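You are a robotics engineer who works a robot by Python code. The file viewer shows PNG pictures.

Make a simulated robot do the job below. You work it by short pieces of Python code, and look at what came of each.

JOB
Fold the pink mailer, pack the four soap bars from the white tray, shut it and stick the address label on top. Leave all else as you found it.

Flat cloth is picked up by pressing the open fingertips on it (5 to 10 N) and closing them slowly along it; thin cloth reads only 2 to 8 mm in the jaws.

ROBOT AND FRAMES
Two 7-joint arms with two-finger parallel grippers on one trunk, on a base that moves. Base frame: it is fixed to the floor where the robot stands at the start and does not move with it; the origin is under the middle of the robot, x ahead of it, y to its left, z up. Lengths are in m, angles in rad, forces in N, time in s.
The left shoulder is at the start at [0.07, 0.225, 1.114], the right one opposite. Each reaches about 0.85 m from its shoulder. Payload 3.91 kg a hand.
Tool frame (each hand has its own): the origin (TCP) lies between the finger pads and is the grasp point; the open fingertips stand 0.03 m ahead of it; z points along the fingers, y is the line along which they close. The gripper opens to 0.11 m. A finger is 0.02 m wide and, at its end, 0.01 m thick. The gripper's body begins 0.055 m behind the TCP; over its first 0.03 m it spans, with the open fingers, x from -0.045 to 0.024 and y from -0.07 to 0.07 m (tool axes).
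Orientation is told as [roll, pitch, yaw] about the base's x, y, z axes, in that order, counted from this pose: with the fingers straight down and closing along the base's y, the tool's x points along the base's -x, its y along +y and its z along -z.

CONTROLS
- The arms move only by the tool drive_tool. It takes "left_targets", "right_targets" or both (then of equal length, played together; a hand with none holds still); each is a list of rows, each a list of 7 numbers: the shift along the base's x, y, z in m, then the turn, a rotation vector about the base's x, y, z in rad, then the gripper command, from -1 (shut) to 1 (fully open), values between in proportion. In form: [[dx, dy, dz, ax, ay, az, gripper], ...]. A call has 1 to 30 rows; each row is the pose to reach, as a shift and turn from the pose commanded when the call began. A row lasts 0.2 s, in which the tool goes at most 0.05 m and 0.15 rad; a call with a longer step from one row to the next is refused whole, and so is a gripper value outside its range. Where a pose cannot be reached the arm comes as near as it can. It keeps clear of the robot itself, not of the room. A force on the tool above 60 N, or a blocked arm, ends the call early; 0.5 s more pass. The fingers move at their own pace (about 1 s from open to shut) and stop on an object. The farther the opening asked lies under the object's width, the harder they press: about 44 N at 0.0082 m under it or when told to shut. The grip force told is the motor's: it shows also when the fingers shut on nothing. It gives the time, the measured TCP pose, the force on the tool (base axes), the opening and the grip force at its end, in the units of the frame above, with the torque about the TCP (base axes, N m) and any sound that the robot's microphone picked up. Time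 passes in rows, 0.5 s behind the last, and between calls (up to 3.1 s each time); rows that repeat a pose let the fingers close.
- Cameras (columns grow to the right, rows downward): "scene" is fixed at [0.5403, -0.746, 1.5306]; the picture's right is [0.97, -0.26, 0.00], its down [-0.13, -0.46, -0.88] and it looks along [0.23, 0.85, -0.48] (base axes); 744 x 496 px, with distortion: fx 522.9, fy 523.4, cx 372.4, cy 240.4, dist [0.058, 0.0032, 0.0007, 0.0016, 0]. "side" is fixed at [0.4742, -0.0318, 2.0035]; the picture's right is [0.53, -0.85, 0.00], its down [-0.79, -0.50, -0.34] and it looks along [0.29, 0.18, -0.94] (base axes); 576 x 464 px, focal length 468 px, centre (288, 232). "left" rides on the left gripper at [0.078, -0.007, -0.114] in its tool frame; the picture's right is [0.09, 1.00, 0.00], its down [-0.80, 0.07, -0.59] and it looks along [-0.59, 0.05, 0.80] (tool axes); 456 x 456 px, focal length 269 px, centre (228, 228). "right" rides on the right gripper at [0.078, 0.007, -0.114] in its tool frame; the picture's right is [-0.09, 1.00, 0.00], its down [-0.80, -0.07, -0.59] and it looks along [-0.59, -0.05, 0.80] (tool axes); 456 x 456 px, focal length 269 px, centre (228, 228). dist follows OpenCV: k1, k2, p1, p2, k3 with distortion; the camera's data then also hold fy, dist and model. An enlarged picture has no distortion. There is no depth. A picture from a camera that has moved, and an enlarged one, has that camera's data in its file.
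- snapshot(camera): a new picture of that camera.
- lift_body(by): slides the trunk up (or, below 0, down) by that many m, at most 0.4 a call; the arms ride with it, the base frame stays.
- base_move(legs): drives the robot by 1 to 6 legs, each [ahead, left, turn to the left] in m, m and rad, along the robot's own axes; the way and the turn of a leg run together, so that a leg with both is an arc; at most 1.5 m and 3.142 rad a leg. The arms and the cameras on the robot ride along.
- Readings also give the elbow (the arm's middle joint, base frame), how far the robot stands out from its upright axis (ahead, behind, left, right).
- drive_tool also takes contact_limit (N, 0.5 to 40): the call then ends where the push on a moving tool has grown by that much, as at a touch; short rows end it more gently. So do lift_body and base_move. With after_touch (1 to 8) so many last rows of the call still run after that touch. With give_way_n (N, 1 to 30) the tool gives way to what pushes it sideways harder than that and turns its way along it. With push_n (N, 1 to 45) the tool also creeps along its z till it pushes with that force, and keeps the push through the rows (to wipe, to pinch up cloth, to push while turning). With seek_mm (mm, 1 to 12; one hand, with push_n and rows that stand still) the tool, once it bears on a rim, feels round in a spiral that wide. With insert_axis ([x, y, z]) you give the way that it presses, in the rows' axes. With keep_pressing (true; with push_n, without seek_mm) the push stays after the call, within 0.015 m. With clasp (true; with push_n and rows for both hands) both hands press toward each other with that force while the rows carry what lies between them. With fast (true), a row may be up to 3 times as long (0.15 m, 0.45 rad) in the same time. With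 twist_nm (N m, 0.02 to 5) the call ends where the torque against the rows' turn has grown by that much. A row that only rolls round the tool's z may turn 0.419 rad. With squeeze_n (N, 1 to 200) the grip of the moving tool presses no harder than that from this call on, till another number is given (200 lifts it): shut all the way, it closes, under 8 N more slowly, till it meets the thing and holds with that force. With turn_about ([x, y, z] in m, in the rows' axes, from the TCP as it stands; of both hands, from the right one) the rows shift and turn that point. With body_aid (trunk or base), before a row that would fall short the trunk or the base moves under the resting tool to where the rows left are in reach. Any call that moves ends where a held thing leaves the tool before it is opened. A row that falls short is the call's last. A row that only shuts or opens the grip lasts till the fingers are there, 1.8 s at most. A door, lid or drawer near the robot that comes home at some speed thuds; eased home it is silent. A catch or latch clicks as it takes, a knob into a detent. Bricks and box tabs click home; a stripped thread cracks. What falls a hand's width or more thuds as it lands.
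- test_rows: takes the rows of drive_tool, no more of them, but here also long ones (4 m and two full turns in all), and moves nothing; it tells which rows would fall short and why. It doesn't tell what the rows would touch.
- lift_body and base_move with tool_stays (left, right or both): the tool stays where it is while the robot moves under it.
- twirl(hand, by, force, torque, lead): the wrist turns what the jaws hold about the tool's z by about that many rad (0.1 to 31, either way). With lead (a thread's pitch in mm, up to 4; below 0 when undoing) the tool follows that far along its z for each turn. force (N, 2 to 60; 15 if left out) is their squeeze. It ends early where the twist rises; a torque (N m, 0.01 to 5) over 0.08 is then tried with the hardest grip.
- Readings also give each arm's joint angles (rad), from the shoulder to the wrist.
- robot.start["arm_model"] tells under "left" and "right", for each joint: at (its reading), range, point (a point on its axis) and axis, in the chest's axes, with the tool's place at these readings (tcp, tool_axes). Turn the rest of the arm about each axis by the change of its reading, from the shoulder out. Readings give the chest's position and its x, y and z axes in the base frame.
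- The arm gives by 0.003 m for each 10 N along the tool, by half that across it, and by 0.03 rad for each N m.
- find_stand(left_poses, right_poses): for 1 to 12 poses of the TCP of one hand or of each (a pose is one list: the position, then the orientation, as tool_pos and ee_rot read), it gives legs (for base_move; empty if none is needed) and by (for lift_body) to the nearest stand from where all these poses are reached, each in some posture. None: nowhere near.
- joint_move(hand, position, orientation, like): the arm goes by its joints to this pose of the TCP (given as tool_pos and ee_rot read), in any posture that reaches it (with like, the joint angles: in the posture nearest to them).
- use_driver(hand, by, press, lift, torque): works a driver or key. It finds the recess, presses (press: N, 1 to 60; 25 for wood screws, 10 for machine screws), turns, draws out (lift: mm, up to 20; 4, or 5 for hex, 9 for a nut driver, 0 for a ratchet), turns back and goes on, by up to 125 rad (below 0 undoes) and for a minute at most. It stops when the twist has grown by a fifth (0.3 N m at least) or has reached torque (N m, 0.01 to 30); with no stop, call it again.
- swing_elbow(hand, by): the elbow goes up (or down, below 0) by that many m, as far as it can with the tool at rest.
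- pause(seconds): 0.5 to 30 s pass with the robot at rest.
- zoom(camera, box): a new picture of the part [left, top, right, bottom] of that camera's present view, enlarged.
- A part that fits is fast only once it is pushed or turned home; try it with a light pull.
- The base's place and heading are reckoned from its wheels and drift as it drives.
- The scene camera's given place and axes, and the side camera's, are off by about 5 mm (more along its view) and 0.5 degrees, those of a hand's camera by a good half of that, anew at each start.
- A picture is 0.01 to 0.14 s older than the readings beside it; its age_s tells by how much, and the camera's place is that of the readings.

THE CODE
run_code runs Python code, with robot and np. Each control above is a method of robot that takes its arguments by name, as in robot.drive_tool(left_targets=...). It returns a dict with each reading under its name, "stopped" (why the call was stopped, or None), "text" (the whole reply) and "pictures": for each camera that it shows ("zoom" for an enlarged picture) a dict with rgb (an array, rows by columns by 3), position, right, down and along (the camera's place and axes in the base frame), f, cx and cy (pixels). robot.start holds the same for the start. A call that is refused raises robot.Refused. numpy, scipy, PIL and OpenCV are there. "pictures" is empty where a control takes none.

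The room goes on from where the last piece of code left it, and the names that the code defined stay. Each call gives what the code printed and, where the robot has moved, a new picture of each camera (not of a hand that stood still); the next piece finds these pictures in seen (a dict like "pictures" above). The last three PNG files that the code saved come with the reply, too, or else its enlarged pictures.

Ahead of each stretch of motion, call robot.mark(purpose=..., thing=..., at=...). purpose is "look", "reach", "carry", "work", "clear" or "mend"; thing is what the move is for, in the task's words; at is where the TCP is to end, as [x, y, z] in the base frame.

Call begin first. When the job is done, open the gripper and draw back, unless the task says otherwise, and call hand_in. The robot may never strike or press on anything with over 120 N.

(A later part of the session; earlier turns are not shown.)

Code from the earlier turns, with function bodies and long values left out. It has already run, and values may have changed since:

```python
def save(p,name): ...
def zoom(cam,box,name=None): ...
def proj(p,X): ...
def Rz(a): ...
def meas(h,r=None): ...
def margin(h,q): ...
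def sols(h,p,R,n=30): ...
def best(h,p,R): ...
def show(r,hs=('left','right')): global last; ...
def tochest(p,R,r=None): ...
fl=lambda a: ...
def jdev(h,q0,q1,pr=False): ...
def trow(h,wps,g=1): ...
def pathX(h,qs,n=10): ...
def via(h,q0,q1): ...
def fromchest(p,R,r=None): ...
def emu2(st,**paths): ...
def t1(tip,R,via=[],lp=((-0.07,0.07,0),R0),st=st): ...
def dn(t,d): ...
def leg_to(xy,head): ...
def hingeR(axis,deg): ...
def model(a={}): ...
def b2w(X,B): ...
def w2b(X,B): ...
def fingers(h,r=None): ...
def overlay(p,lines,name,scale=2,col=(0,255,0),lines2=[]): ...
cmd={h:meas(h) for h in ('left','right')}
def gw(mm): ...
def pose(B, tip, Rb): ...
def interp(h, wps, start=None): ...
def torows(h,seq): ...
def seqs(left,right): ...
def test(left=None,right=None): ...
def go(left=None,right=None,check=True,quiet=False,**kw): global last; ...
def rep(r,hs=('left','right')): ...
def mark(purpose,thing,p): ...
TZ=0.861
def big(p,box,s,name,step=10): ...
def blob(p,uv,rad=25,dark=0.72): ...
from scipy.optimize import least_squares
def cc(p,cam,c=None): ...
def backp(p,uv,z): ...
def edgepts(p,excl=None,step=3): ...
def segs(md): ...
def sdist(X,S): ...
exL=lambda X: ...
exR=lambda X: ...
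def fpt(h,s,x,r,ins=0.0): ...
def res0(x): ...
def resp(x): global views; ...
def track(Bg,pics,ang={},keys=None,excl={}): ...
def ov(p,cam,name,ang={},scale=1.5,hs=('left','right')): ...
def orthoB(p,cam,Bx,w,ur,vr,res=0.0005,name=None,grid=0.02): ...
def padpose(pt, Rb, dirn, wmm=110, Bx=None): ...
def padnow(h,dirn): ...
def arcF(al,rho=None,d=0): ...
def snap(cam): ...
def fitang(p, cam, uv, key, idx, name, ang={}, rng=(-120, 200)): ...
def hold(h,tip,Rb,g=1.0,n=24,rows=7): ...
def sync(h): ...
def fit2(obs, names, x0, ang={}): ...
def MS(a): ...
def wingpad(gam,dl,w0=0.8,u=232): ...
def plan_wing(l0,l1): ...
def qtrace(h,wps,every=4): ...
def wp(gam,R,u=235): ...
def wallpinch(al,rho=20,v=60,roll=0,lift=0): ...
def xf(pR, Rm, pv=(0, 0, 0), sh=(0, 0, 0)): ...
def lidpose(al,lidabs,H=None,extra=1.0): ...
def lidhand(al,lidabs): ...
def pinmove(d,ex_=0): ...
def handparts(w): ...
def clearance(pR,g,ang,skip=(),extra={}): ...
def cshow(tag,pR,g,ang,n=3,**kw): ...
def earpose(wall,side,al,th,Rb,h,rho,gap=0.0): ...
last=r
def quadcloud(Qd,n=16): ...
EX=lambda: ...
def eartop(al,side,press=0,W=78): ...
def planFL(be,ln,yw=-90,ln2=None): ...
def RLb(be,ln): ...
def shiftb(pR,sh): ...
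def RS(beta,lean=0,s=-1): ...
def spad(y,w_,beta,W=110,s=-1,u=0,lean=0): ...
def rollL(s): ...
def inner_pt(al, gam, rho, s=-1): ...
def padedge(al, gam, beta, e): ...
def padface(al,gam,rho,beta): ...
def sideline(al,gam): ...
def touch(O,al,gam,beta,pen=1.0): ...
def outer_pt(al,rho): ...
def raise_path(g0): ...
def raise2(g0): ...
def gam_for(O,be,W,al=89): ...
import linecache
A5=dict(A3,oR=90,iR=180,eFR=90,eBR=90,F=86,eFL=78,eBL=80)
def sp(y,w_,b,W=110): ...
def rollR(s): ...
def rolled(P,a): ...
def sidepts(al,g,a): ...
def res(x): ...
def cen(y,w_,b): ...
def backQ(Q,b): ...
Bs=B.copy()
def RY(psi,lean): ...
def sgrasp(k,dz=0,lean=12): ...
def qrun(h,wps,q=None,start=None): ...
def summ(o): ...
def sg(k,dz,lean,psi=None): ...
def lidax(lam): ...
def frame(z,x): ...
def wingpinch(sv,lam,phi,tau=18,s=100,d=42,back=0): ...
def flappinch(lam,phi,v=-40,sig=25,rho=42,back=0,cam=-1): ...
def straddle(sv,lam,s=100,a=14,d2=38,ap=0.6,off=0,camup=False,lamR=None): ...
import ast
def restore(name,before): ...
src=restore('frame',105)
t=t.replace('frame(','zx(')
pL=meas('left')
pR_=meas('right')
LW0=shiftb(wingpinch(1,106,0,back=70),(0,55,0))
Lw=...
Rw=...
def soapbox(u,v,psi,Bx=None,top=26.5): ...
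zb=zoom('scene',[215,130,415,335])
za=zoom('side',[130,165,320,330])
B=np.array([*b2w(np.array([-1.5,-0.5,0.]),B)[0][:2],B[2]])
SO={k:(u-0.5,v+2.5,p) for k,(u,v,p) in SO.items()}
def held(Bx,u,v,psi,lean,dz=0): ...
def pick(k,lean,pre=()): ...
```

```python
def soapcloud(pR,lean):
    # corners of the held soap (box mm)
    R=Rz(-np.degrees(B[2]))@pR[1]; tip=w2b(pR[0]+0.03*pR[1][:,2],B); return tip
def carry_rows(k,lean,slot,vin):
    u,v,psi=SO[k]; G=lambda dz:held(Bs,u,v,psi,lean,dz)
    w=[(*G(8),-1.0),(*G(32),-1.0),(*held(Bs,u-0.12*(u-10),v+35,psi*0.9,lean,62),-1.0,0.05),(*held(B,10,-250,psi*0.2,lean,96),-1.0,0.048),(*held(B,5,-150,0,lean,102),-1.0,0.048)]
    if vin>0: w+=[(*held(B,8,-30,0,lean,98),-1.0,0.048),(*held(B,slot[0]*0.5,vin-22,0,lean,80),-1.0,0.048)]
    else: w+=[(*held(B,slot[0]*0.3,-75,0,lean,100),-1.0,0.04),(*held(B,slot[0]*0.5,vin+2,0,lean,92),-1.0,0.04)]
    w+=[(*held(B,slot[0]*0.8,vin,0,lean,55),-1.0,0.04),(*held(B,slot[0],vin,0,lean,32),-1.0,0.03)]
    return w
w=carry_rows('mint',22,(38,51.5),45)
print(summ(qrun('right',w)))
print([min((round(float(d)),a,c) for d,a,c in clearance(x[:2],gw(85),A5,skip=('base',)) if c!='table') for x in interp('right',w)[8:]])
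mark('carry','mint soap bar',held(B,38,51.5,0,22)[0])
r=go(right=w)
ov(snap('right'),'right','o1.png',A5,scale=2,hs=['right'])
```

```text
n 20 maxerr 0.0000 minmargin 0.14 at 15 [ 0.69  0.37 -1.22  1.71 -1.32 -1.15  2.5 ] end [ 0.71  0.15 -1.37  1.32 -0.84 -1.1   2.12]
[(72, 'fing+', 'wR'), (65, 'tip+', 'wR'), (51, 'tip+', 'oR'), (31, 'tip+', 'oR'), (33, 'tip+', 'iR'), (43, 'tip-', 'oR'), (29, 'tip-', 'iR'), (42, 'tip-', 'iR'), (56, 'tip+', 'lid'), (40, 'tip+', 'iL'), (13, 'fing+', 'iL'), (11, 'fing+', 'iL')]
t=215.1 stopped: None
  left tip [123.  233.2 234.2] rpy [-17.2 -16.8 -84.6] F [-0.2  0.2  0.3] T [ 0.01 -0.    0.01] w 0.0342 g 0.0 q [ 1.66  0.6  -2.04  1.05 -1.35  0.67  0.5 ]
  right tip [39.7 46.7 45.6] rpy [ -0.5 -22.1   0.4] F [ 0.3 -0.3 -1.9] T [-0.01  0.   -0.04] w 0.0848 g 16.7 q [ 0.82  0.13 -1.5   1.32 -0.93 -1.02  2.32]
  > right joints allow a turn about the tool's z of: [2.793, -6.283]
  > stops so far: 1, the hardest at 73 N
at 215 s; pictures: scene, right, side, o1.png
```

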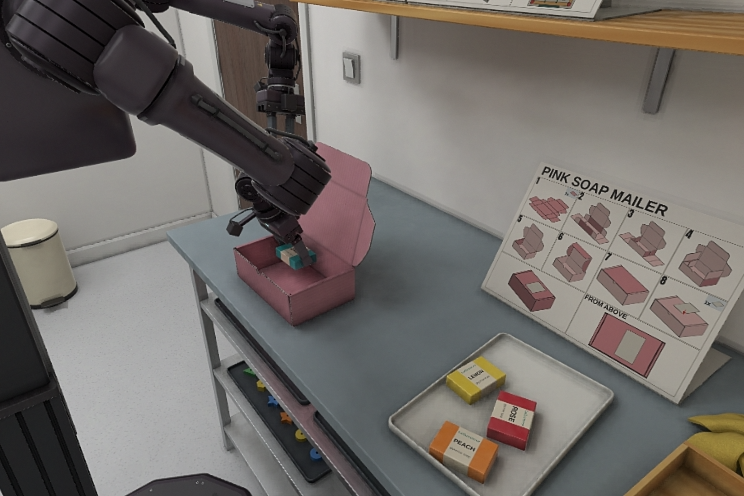

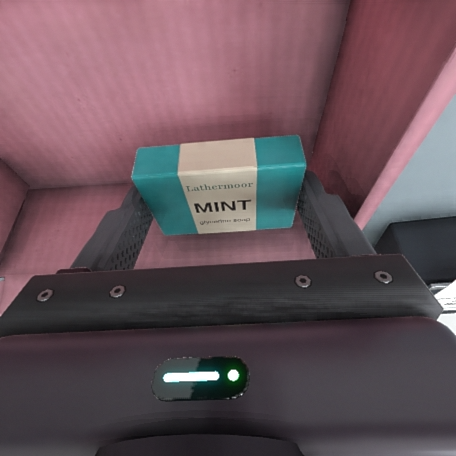

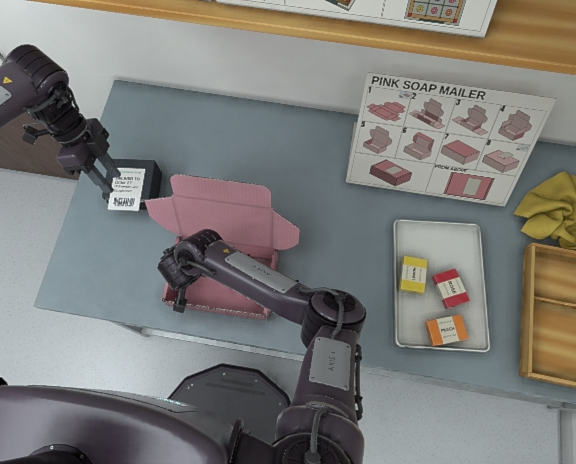

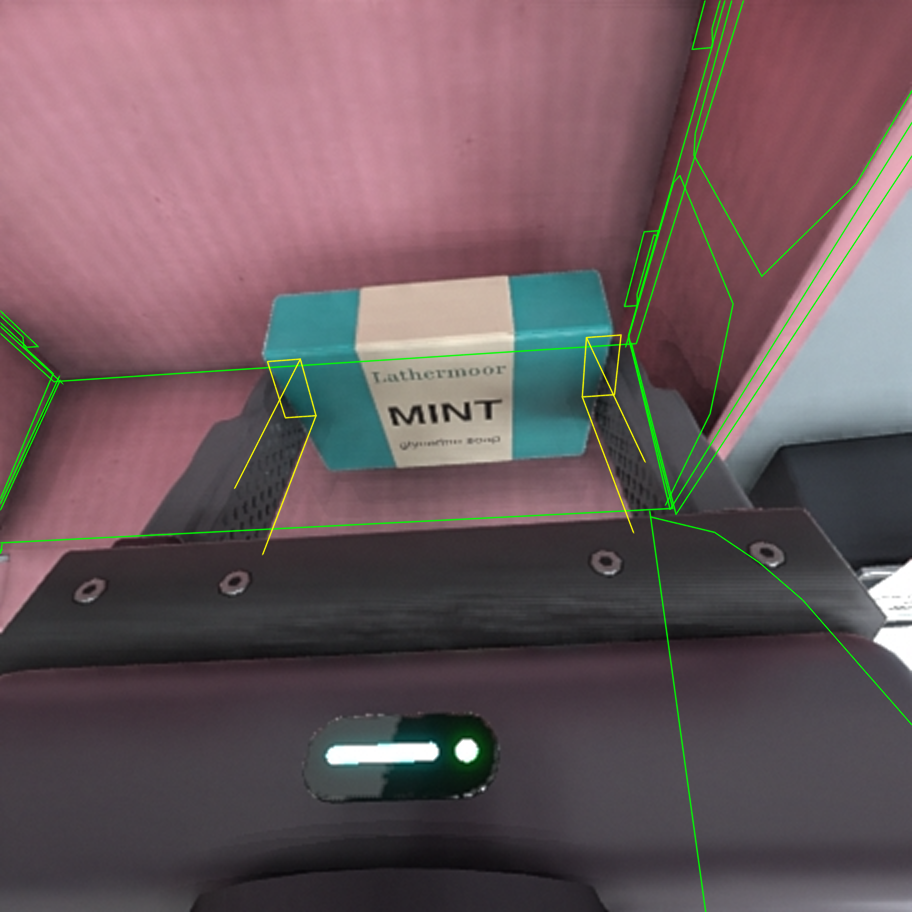

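```python
def place(k,lean,slot):
    H=lambda dz,dv=0,du=0:held(B,slot[0]+du,slot[1]+dv,0,lean,dz)
    mark('carry',k+' soap bar',H(0)[0])
    r=go(right=[(*H(12,-np.sign(slot[1])*1.0),-1.0,0.03),(*H(3),-1.0),(*H(-1),-1.0)])
    return r
r=place('mint',22,(38,50))
print(last['right_ft_force'])
```

```text
t=216.1 stopped: None
  left tip [123.  233.7 234.2] rpy [-17.2 -16.8 -84.6] F [-0.1 -0.5  0.2] T [-0.02 -0.04  0.01] w 0.0342 g 0.1 q [ 1.66  0.6  -2.04  1.05 -1.35  0.67  0.5 ]
  right tip [39.4 52.1 12.7] rpy [ -0.5 -22.1   0.4] F [ 0.4  0.8 -1.4] T [-0.05  0.03 -0.02] w 0.0848 g 17.1 q [ 0.8   0.09 -1.57  1.21 -0.78 -0.96  2.24]
  > right joints allow a turn about the tool's z of: [2.618, -6.283]
  > stops so far: 1, the hardest at 73 N
[0.0, 0.9, -1.4]
at 216 s; pictures: scene, right, side
```

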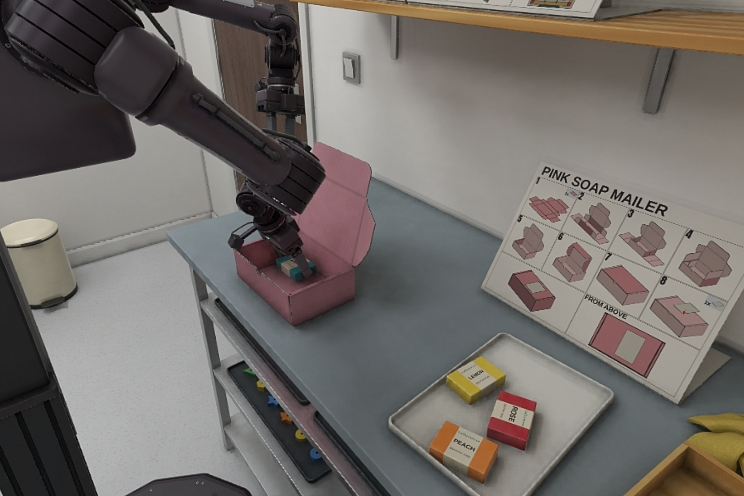

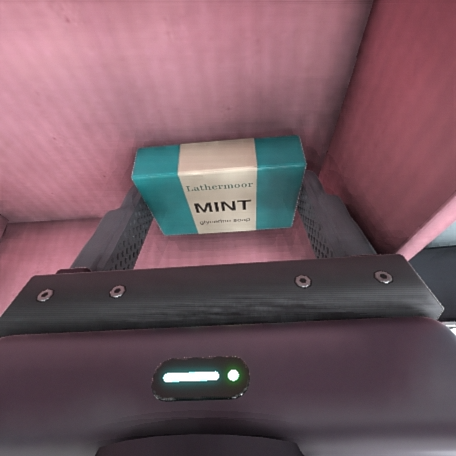

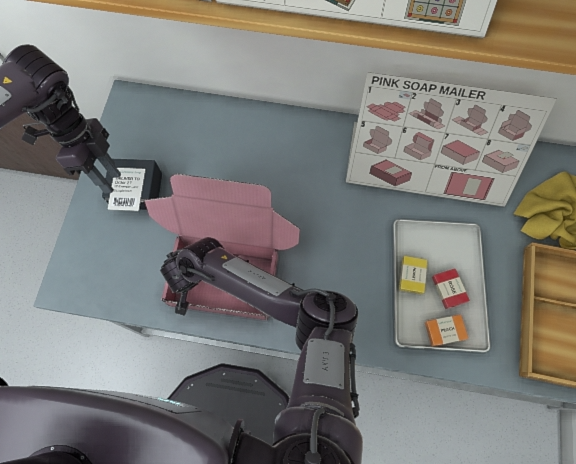

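```python
def leave(k,lean,slot,nxt,nlean,down=-2.8,Wo=89.5):
    H=lambda dz,dv=0,du=0:held(B,slot[0]+du,slot[1]+dv,0,lean,dz); sg_=np.sign(slot[1])
    mark('clear',k+' soap bar',H(60)[0])
    r=go(right=[(*H(down),-1.0),(*H(down),gw(Wo)),(*H(17,-0.5*sg_),gw(Wo),0.03),(*H(50,-8*sg_,-0.2*slot[0]),gw(Wo),0.04)]+(nxt(nlean) if nxt else []))
    return r
def toward(k,fromv):
    def f(lean):
        u,v,psi=SO[k]
        w=[(*held(B,8,fromv-np.sign(fromv)*28,0,(lean+14)/2,82),gw(96),0.045)] if fromv>0 else [(*held(B,5,fromv-6,0,(lean+12)/2,84),gw(92),0.045)]
        return w+[(*held(B,0,-135,psi*0.12,lean,92),gw(104),0.048),(*held(Bs,u*0.6,v+130,psi*0.75,lean,84),gw(104),0.048),(*held(Bs,u,v,psi,lean,45),gw(104),0.045)]
    return f
r=leave('mint',22,(38,50),toward('peach',50),12)
overlay(cc(snap('right'),'right'),[soapbox(*SO[k]) for k in SO],'o1.png',scale=1.5,lines2=fingers('right'))
za=zoom('side',[150,225,295,330]); overlay(cc(za,'side'),[soapbox(37,51.5,0,B)]+[b2w(v,B) for k,v in model(dict(A5,face=3)).items() if k in('base','iL','iR','F')],'o2.png',scale=1.5)
```

```text
t=221.6 stopped: None
  left tip [122.7 231.7 234. ] rpy [-17.1 -16.7 -84.6] F [-0.6 -0.5  0.7] T [0.01 0.02 0.02] w 0.0342 g 0.1 q [ 1.66  0.59 -2.04  1.04 -1.35  0.67  0.49]
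  right tip [ -41.9 -543.2   57.4] rpy [ -0.1 -12.1  18.8] F [-0.5 -0.2 -0.3] T [-0.03  0.01  0.02] w 0.1037 g 0.0 q [ 0.59  1.44 -1.3   1.42 -0.66  0.07  1.19]
  > right joints allow a turn about the tool's z of: [1.745, -4.189]
  > stops so far: 1, the hardest at 73 N
at 222 s; pictures: scene, right, side, o1.png, o2.png
```

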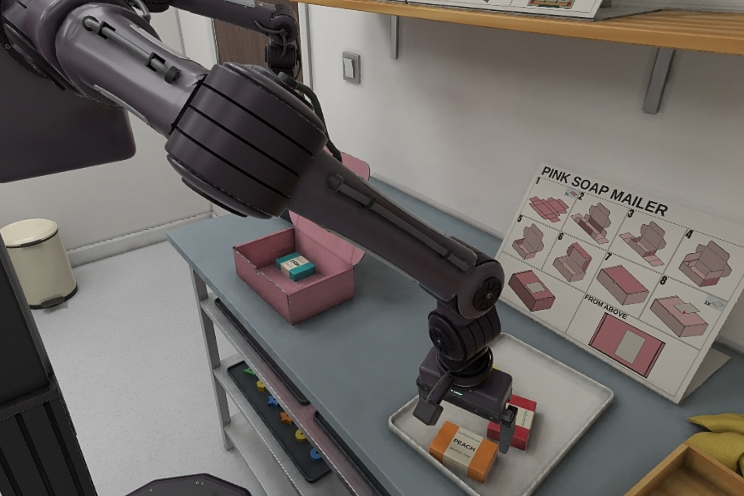

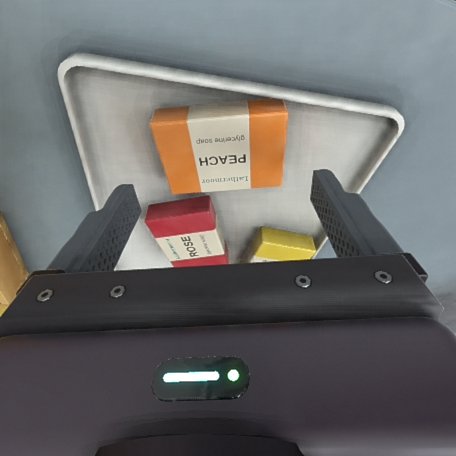

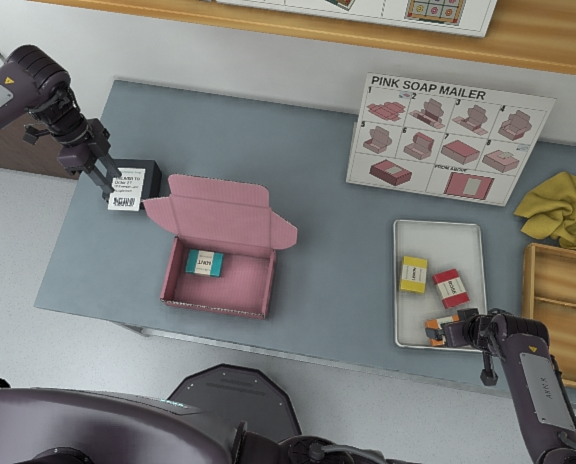

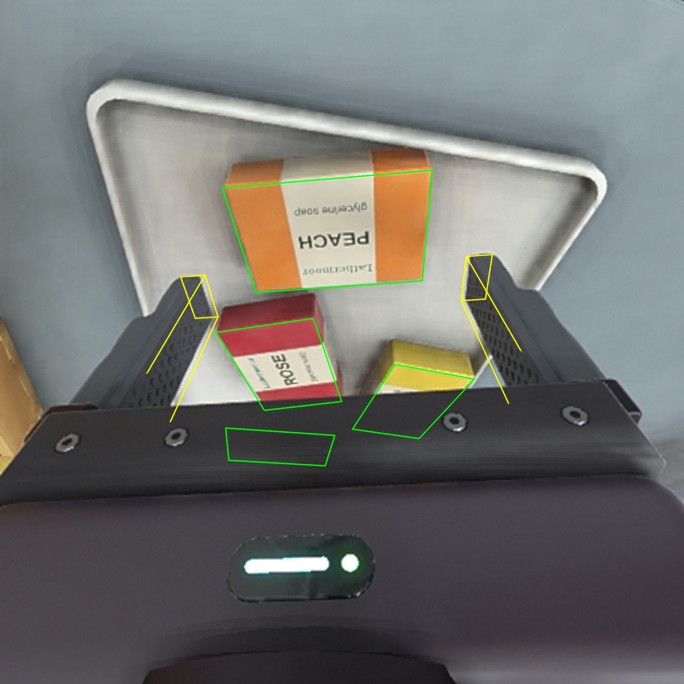

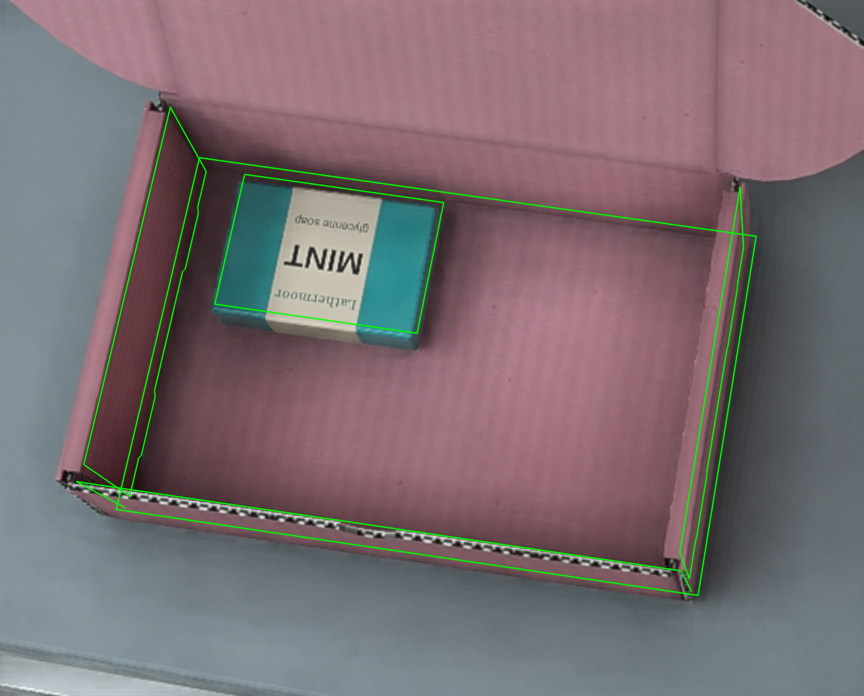

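```python
def boxfit(za,px,scale,show=True):
    c=cc(za,'side'); M=np.array([(76,118,75),(76,-118,75),(-78.5,-118,75),(-78.5,118,75)],float); px=np.array(px,float)/scale
    s_=least_squares(lambda x:(proj(c,b2w(M,x))-px).ravel(),B,x_scale=[.001,.001,.01])
    if show: print('shift',w2b([s_.x[0],s_.x[1],TZ],B)[:2].round(1),'turn',round(np.degrees(s_.x[2]-B[2]),2),'res',s_.fun.round(1))
    return s_.x
Bn=boxfit(za,[(157,106),(735,184),(672,565),(70,479)],1.5)
Q=w2b(backp(cc(za,'side'),np.array([(240,181),(441,208),(418,335),(214,308)])/1.5,TZ+0.026),Bn); print(Q.round(1),Q.mean(0).round(1))
B=Bn
zb=zoom('scene',[215,200,385,335]); ov(zb,'scene','o2.png',A5,scale=1.6)
za2=zoom('side',[130,165,320,330]); ov(za2,'side','o3.png',A5,scale=1.9)
```

```text
shift [-0.8  3.9] turn 0.29 res [ 0.7 -0.  -0.6  0.   0.6 -0.1 -0.6  0. ]
[[63.8 91.2 26. ]
 [64.   5.5 26. ]
 [ 8.8  4.6 26. ]
 [ 8.3 90.2 26. ]] [36.2 47.9 26. ]
at 222 s; pictures: o2.png, o3.png
```

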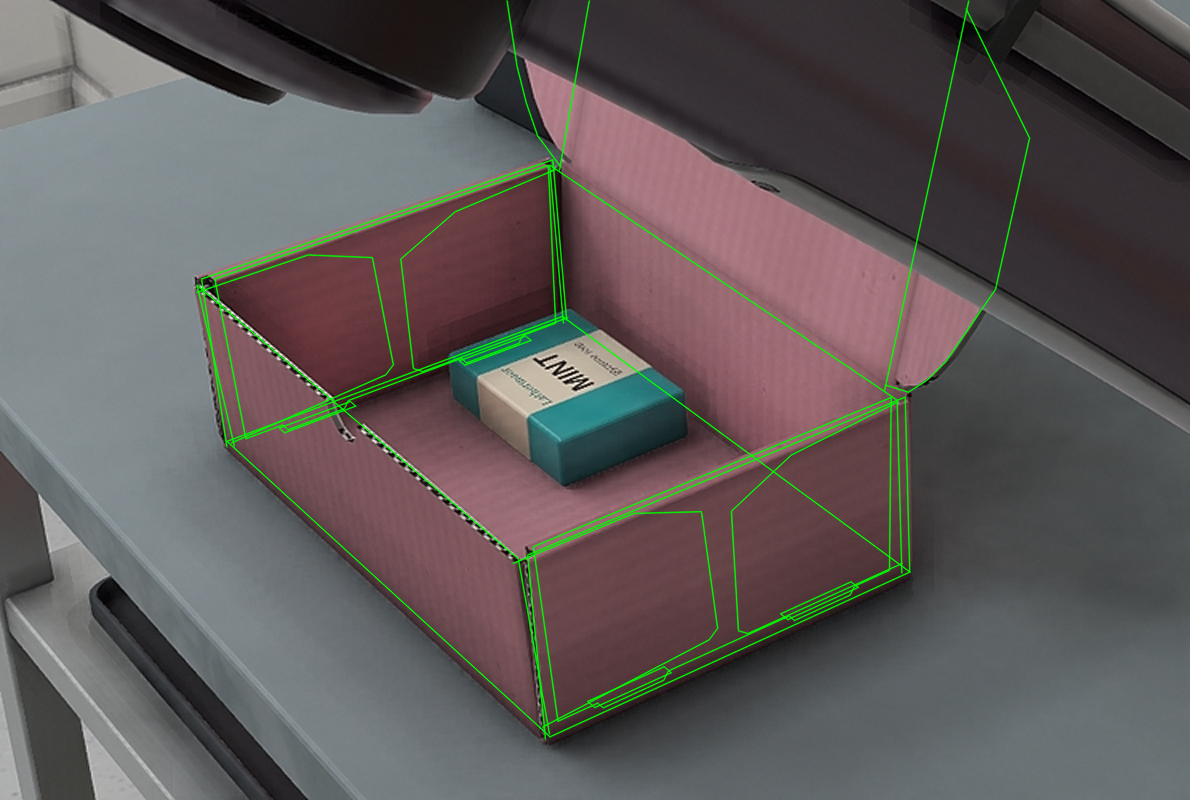

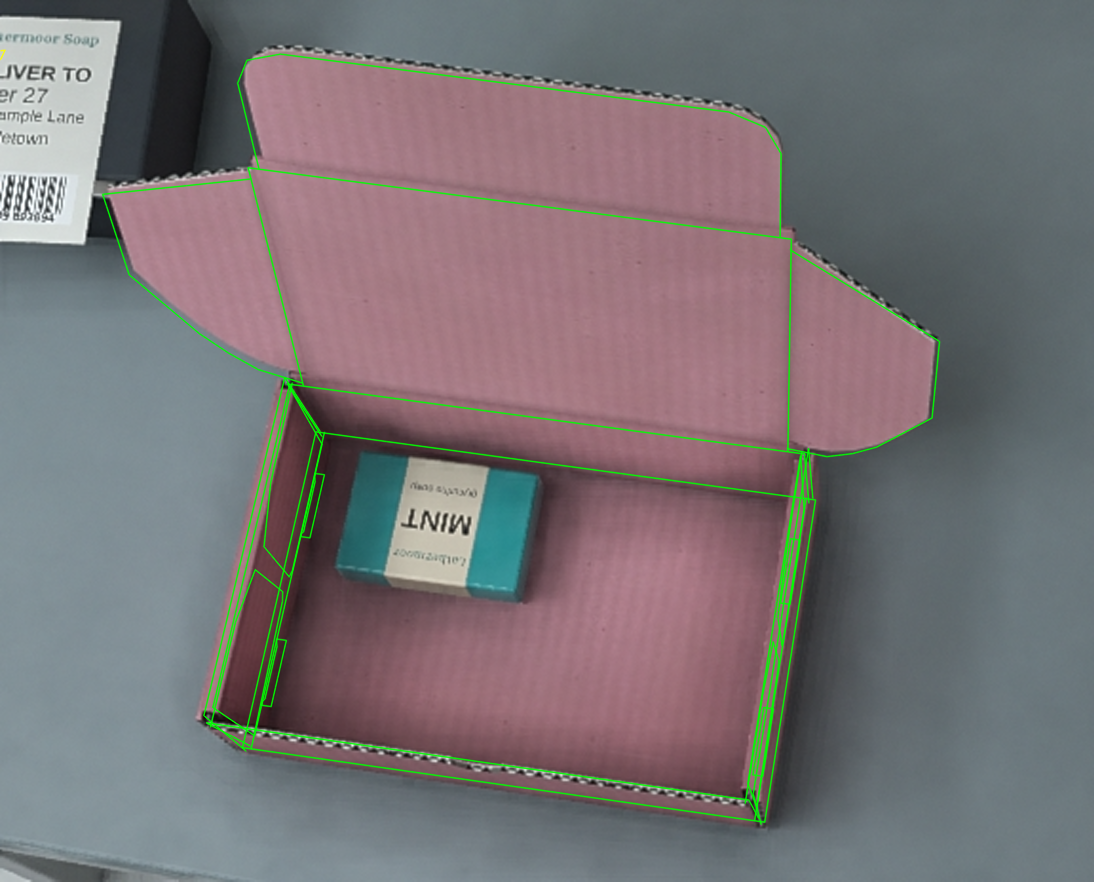

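```python
zh=zoom('scene',[410,350,530,465]); ch=cc(zh,'scene')
p,R=meas('right'); w_=last['right_gripper_width']*500
L=[]
for s in (1,-1):
    for x in (10,-10):
        prof=[(0,30),(10,30),(10,8),(15,8),(15,-36),(21,-36),(21,-55),(0,-55),(0,30)]
        L.append(p+np.array([(x,s*(w_+a),z) for a,z in prof])@R.T/1000)
overlay(ch,L,'o1.png',scale=2); save(zh,'zh.png')
```

```text
at 222 s; pictures: o1.png, zh.png
```

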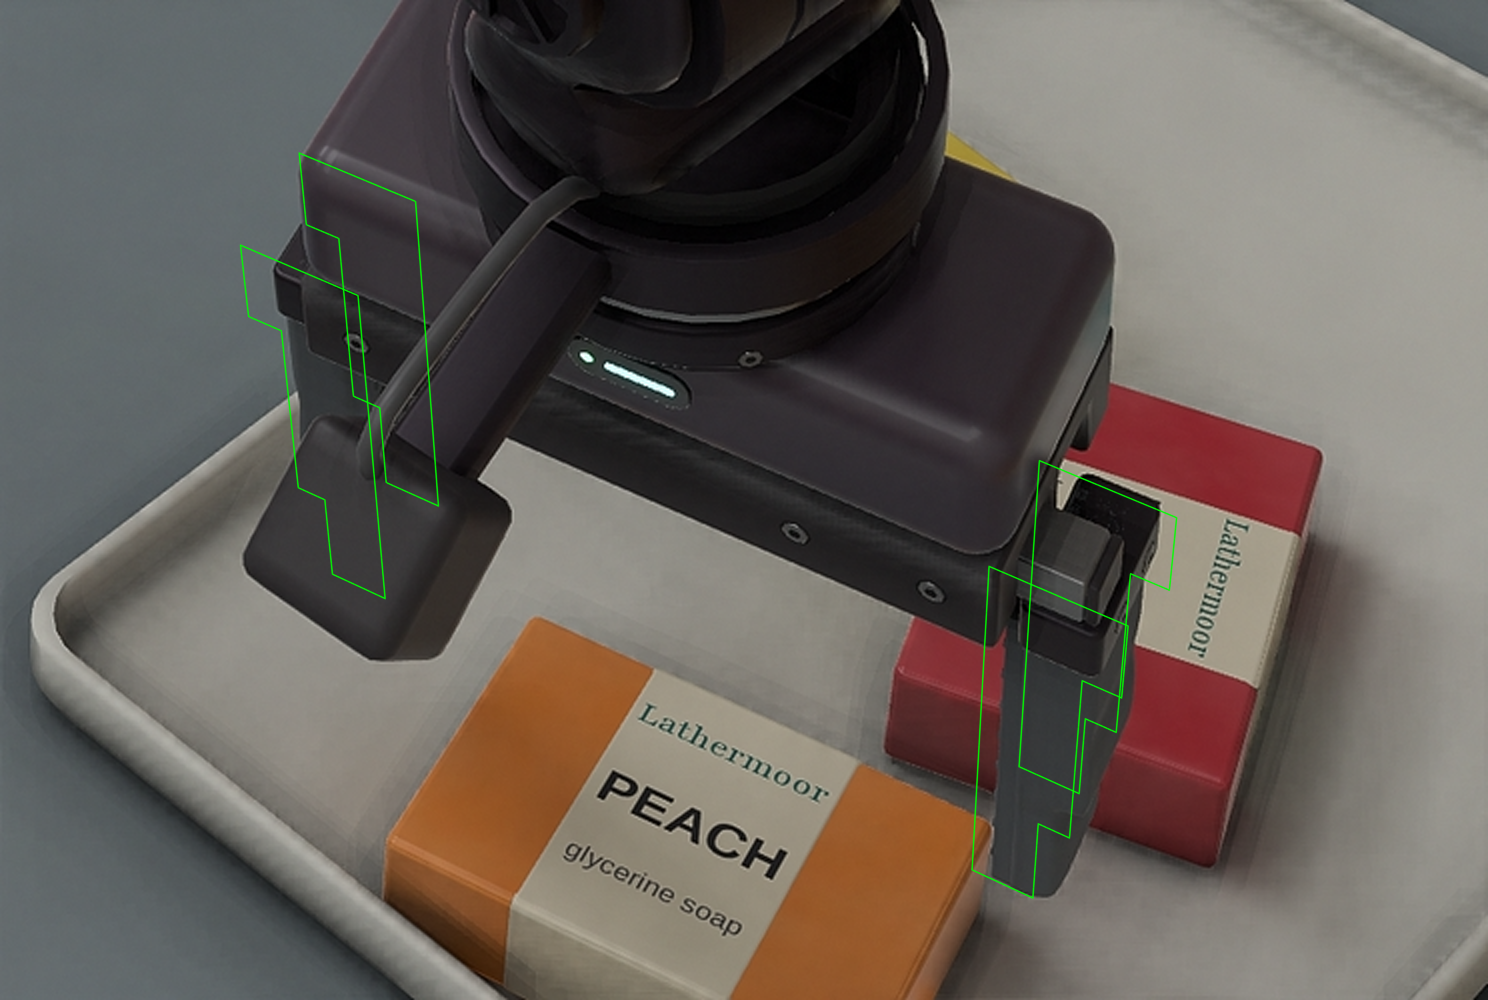

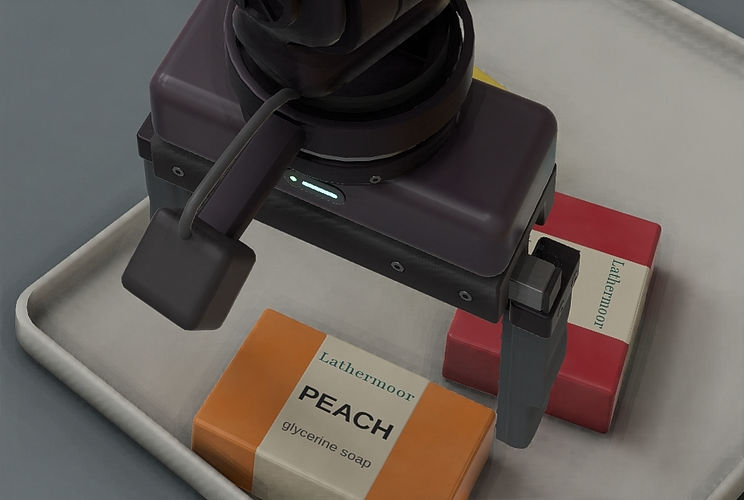

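```python
r=pick('peach',12)
assert 0.080<last['right_gripper_width']<0.089
w=carry_rows('peach',12,(37,-53),-47)
w[-1]=(*held(B,37,-53.5,0,12,26),-1.0,0.03)
print([min((round(float(d)),a,c) for d,a,c in clearance(x[:2],gw(85),A5,skip=('base',)) if c!='table') for x in interp('right',w)[7:]])
mark('carry','peach soap bar',held(B,37,-53,0,12)[0])
r=go(right=w)
overlay(cc(snap('right'),'right'),[soapbox(36.2,47.9,0,B)]+[b2w(v,B) for k,v in model(dict(A5,face=3)).items() if k in('base','iL','iR','oR','B')],'o1.png',scale=2,lines2=fingers('right'))
```

```text
t=224.1 stopped: None
  left tip [124.6 227.4 234. ] rpy [-17.1 -16.7 -84.9] F [ 0.2  0.5 -0.9] T [ 0.02  0.01 -0.01] w 0.0342 g 0.0 q [ 1.66  0.59 -2.04  1.04 -1.35  0.67  0.49]
  right tip [ -45.2 -545.6   13.5] rpy [  0.1 -12.2  18.6] F [-0.6  0.5 -0.1] T [ 0.01 -0.03 -0.02] w 0.0847 g 16.4 q [ 0.54  1.33 -1.32  1.29 -0.59  0.08  1.15]
  > right joints allow a turn about the tool's z of: [1.92, -4.363]
  > stops so far: 1, the hardest at 73 N
[(87, 'body', 'wR'), (58, 'body', 'wR'), (52, 'tip+', 'oR'), (33, 'tip+', 'oR'), (34, 'tip+', 'iR'), (47, 'tip-', 'oR'), (31, 'tip-', 'oR'), (29, 'tip-', 'iR'), (13, 'fing-', 'iR'), (6, 'fing-', 'iR'), (2, 'fing-', 'iR')]
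t=228.8 stopped: None
  left tip [124.1 229.2 233.3] rpy [-17.2 -16.9 -85. ] F [-0.4  0.3 -0.5] T [-0.03 -0.02  0.04] w 0.0342 g 0.0 q [ 1.66  0.6  -2.04  1.05 -1.35  0.67  0.49]
  right tip [ 36.4 -52.   38.5] rpy [ -0.1 -12.1   0.2] F [-0.4  0.7 -1.6] T [ 0.01 -0.    0.  ] w 0.0844 g 21.6 q [ 0.91  0.35 -1.53  1.42 -1.08 -0.74  2.4 ]
  > right joints allow a turn about the tool's z of: [3.316, -6.109]
  > stops so far: 1, the hardest at 73 N
at 229 s; pictures: scene, right, side, o1.png
```

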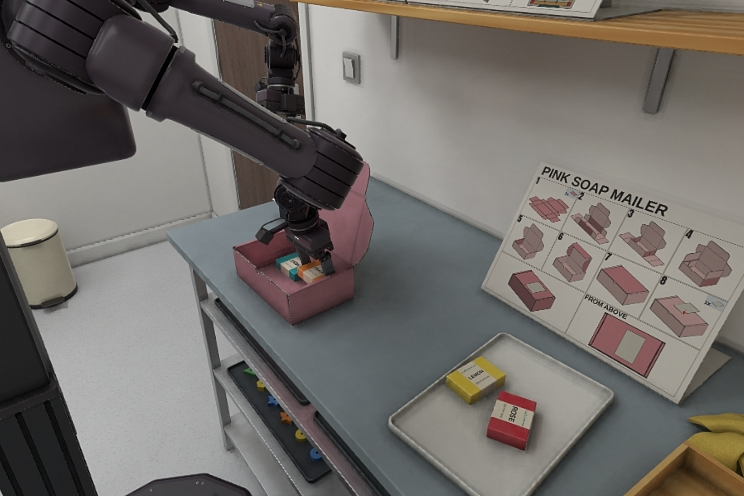

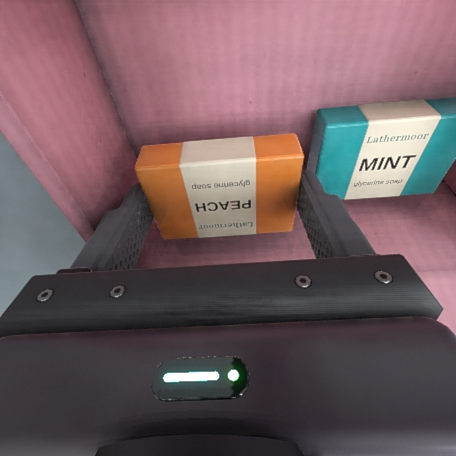

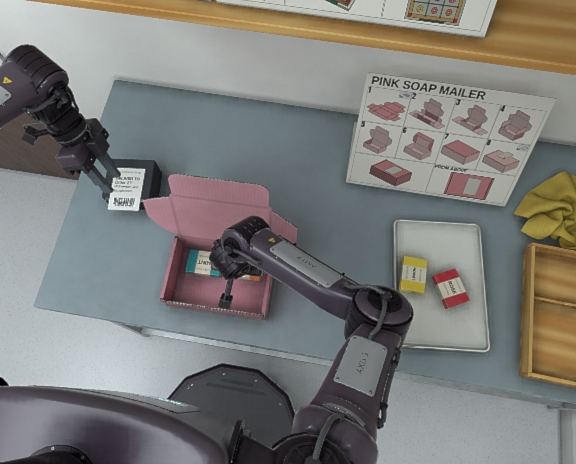

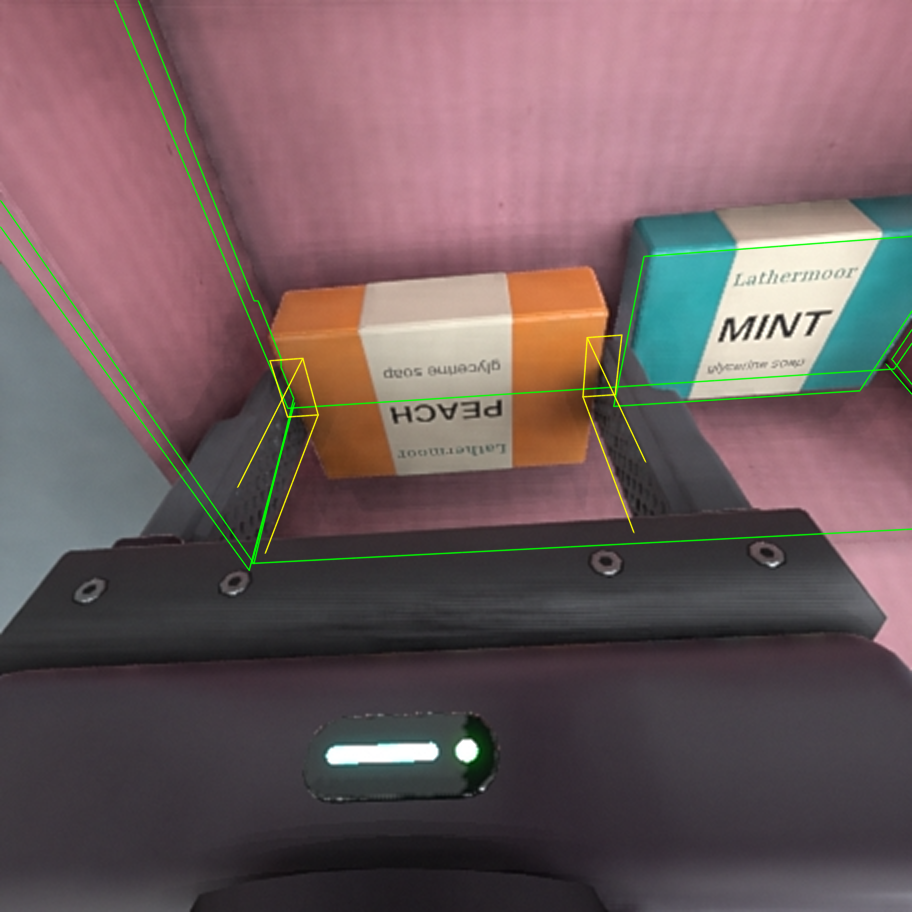

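```python
slot=(37,-54.5); lean=12
H=lambda dz,dv=0,du=0:held(B,slot[0]+du,slot[1]+dv,0,lean,dz)
mark('carry','peach soap bar',H(0)[0])
r=go(right=[(*H(16),-1.0),(*H(5),-1.0),(*H(-0.8),-1.0)],quiet=True); print(w2b(meas('right')[0]+0.03*meas('right')[1][:,2],B).round(1),last['right_ft_force'],r['stopped'])
assert last['right_ft_force'][2]<8
SO['lemon']=(SO['lemon'][0],SO['lemon'][1],87.3)
def toward(k,fromv,first=None):
    def f(lean):
        u,v,psi=SO[k]
        w=[(*held(B,0,fromv-np.sign(fromv)*28,0,12,82),gw(96),0.045)] if fromv>0 else [(*held(B,5,fromv+2,0,12,84),gw(92),0.045)]
        return w+[(*held(B,-5,-130,psi*0.15,lean,94),gw(104),0.048),(*held(Bs,u*0.5,-300,psi*0.62,lean,88),gw(104),0.048),(*held(Bs,u,v+15,psi*0.97,lean,60),gw(104),0.045),(*held(Bs,u,v,psi,lean,42),gw(104),0.045)]
    return f
w=toward('lemon',-54)(10); print([min((round(float(d)),a,c) for d,a,c in clearance(x[:2],x[2],A5,skip=('base',)) if c!='table') for x in interp('right',w,start=(*H(50,8,-7),gw(90)))[:10]])
r=leave('peach',12,slot,toward('lemon',-54),10,down=-0.8,Wo=89)
overlay(cc(snap('right'),'right'),[soapbox(*SO[k]) for k in ('lemon','rose')],'o1.png',scale=1.5,lines2=fingers('right'))
za=zoom('side',[150,225,295,330]); overlay(cc(za,'side'),[soapbox(36.2,47.9,0,B),soapbox(36,-53,0,B)]+[b2w(v,B) for k,v in model(dict(A5,face=3)).items() if k in('base','iL','iR','F')],'o2.png',scale=1.5)
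```

```text
[ 36.  -53.4  12.1] [-0.4, -0.2, -0.8] None
[(17, 'tip-', 'iR'), (28, 'tip-', 'oR'), (42, 'tip+', 'iR'), (25, 'tip+', 'iR'), (28, 'tip+', 'oR'), (45, 'tip+', 'oR'), (63, 'body', 'wR'), (79, 'body', 'wR'), (101, 'body', 'wR'), (130, 'body', 'wR')]
t=234.9 stopped: None
  left tip [124.4 228.  233.7] rpy [-17.1 -16.7 -85. ] F [ 0.1 -1.  -0.1] T [-0.01  0.01  0.04] w 0.0342 g 0.1 q [ 1.66  0.6  -2.04  1.05 -1.35  0.67  0.49]
  right tip [  76.6 -460.3   54. ] rpy [ -0.  -10.3  87. ] F [ 0.9 -0.2 -0.7] T [-0.    0.02  0.05] w 0.1036 g 0.0 q [ 1.09  0.9  -1.61  0.87 -1.05  0.22  0.01]
  > right joints allow a turn about the tool's z of: [3.316, -3.491]
  > stops so far: 1, the hardest at 73 N
at 235 s; pictures: scene, right, side, o1.png, o2.png
```

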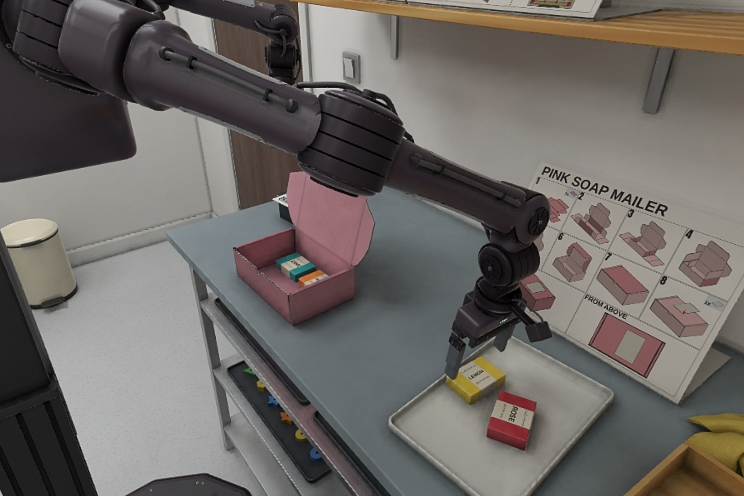

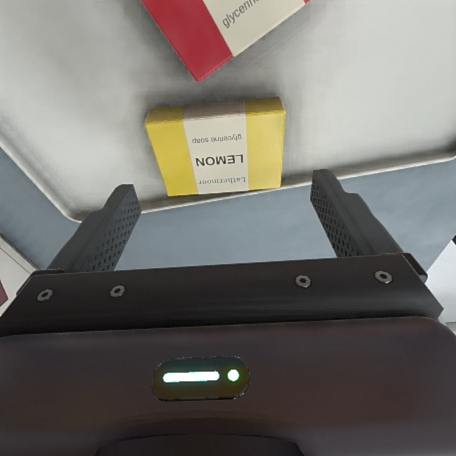

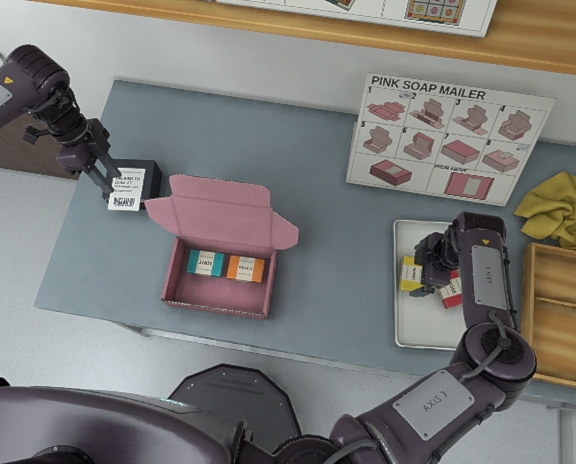

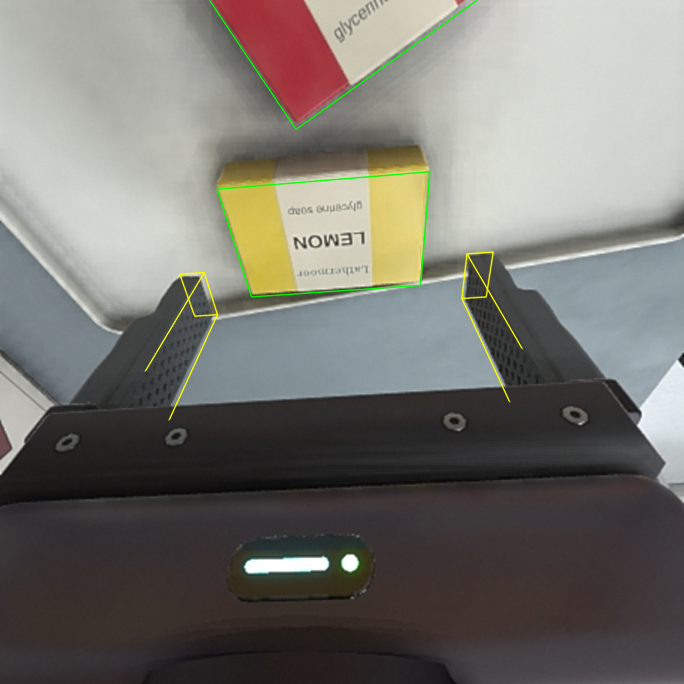

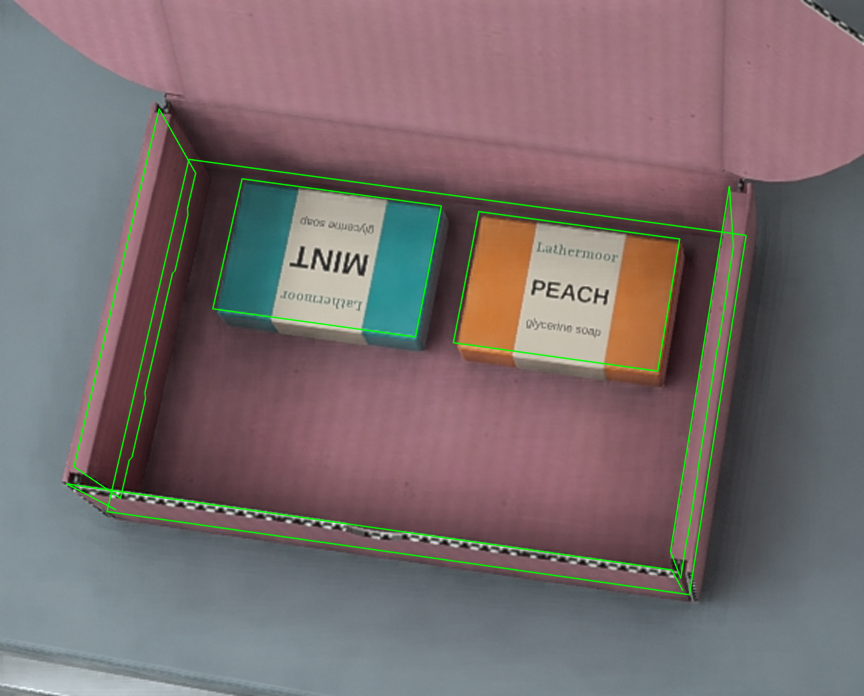

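```python
B=boxfit(za,[(163,106),(742,185),(679,566),(76,480)],1.5)
for nm,px in (('mint',[(246,180),(447,207),(424,335),(220,308)]),('peach',[(481,213),(685,240),(666,372),(459,345)])):
    Q=w2b(backp(cc(za,'side'),np.array(px)/1.5,TZ+0.026),B); print(nm,Q[:,:2].round(1).tolist())
r=pick('lemon',10)
assert 0.080<last['right_gripper_width']<0.089
def carry2(k,lean,slot,vin):
    u,v,psi=SO[k]; G=lambda dz:held(Bs,u,v,psi,lean,dz)
    w=[(*G(8),-1.0),(*G(32),-1.0),(*held(Bs,u-8,v+28,psi*0.93,lean,60),-1.0,0.05),(*held(B,10,-280,psi*0.42,lean,94),-1.0,0.048),(*held(B,-15,-150,psi*0.08,lean,100),-1.0,0.048)]
    if vin>0: w+=[(*held(B,-18,-35,0,lean,96),-1.0,0.048),(*held(B,slot[0]+4,vin-22,0,lean,74),-1.0,0.048)]
    else: w+=[(*held(B,slot[0]+4,-75,0,lean,98),-1.0,0.04),(*held(B,slot[0]+2,vin+2,0,lean,88),-1.0,0.04)]
    return w+[(*held(B,slot[0],vin,0,lean,52),-1.0,0.04),(*held(B,slot[0],slot[1],0,lean,27),-1.0,0.03)]
w=carry2('lemon',10,(-26,49.5),44)
print(summ(qrun('right',w)))
print([min((round(float(d)),a,c) for d,a,c in clearance(x[:2],gw(85),A5,skip=('base',)) if c!='table') for x in interp('right',w)[9:]])
mark('carry','lemon soap bar',held(B,-26,50,0,10)[0])
r=go(right=w)
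overlay(cc(snap('right'),'right'),[soapbox(36.2,47.9,0,B)]+[b2w(v,B) for k,v in model(dict(A5,face=3)).items() if k in('base','iL','iR','oL','F')],'o1.png',scale=2,lines2=fingers('right'))
```

```text
shift [ 0.  -2.6] turn -0.03 res [ 1.   0.4 -1.  -0.   0.3 -0.1 -0.3 -0.2]
mint [[64.5, 91.5], [64.7, 5.7], [9.1, 4.8], [8.5, 90.3]]
peach [[64.1, -8.8], [64.6, -95.1], [7.8, -96.3], [7.0, -10.3]]
t=237.9 stopped: None
  left tip [124.7 230.6 233.7] rpy [-17.1 -16.7 -85. ] F [ 1.1 -0.3  0.1] T [ 0.01 -0.04  0.01] w 0.0342 g 0.0 q [ 1.66  0.6  -2.04  1.05 -1.35  0.67  0.49]
  right tip [  76.8 -456.1   13.9] rpy [  0.  -10.3  87.1] F [1.1 0.2 0.3] T [ 0.   -0.02  0.02] w 0.0844 g 16.9 q [ 1.03  0.78 -1.64  0.68 -0.98  0.28 -0.04]
  > right joints allow a turn about the tool's z of: [6.283, -3.491]
  > stops so far: 1, the hardest at 73 N
n 20 maxerr 0.0000 minmargin 0.04 at 15 [ 0.96  0.35 -1.47  1.67 -1.43 -0.75  2.78] end [ 0.84  0.07 -1.52  1.3  -1.2  -0.85  2.58]
[(79, 'body', 'wR'), (52, 'tip+', 'oR'), (33, 'tip+', 'oR'), (32, 'tip+', 'iR'), (45, 'tip-', 'oR'), (29, 'tip-', 'iR'), (39, 'tip-', 'iR'), (56, 'tip+', 'F'), (40, 'tip+', 'iL'), (14, 'fing+', 'iL'), (7, 'fing+', 'iL')]
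t=243.0 stopped: None
  left tip [124.5 231.8 234. ] rpy [-17.2 -16.8 -84.9] F [ 1.   0.7 -0.3] T [-0.02  0.01 -0.06] w 0.0342 g 0.2 q [ 1.66  0.6  -2.04  1.05 -1.35  0.67  0.5 ]
  right tip [-27.9  50.9  39.3] rpy [-0.2 -9.9  0.1] F [ 1.3 -0.  -1.8] T [-0.01 -0.03 -0.03] w 0.0844 g 17.0 q [ 0.93  0.07 -1.65  1.33 -1.19 -0.75  2.7 ]
  > right joints allow a turn about the tool's z of: [2.967, -3.665]
  > stops so far: 1, the hardest at 73 N
at 243 s; pictures: scene, right, side, o1.png
```

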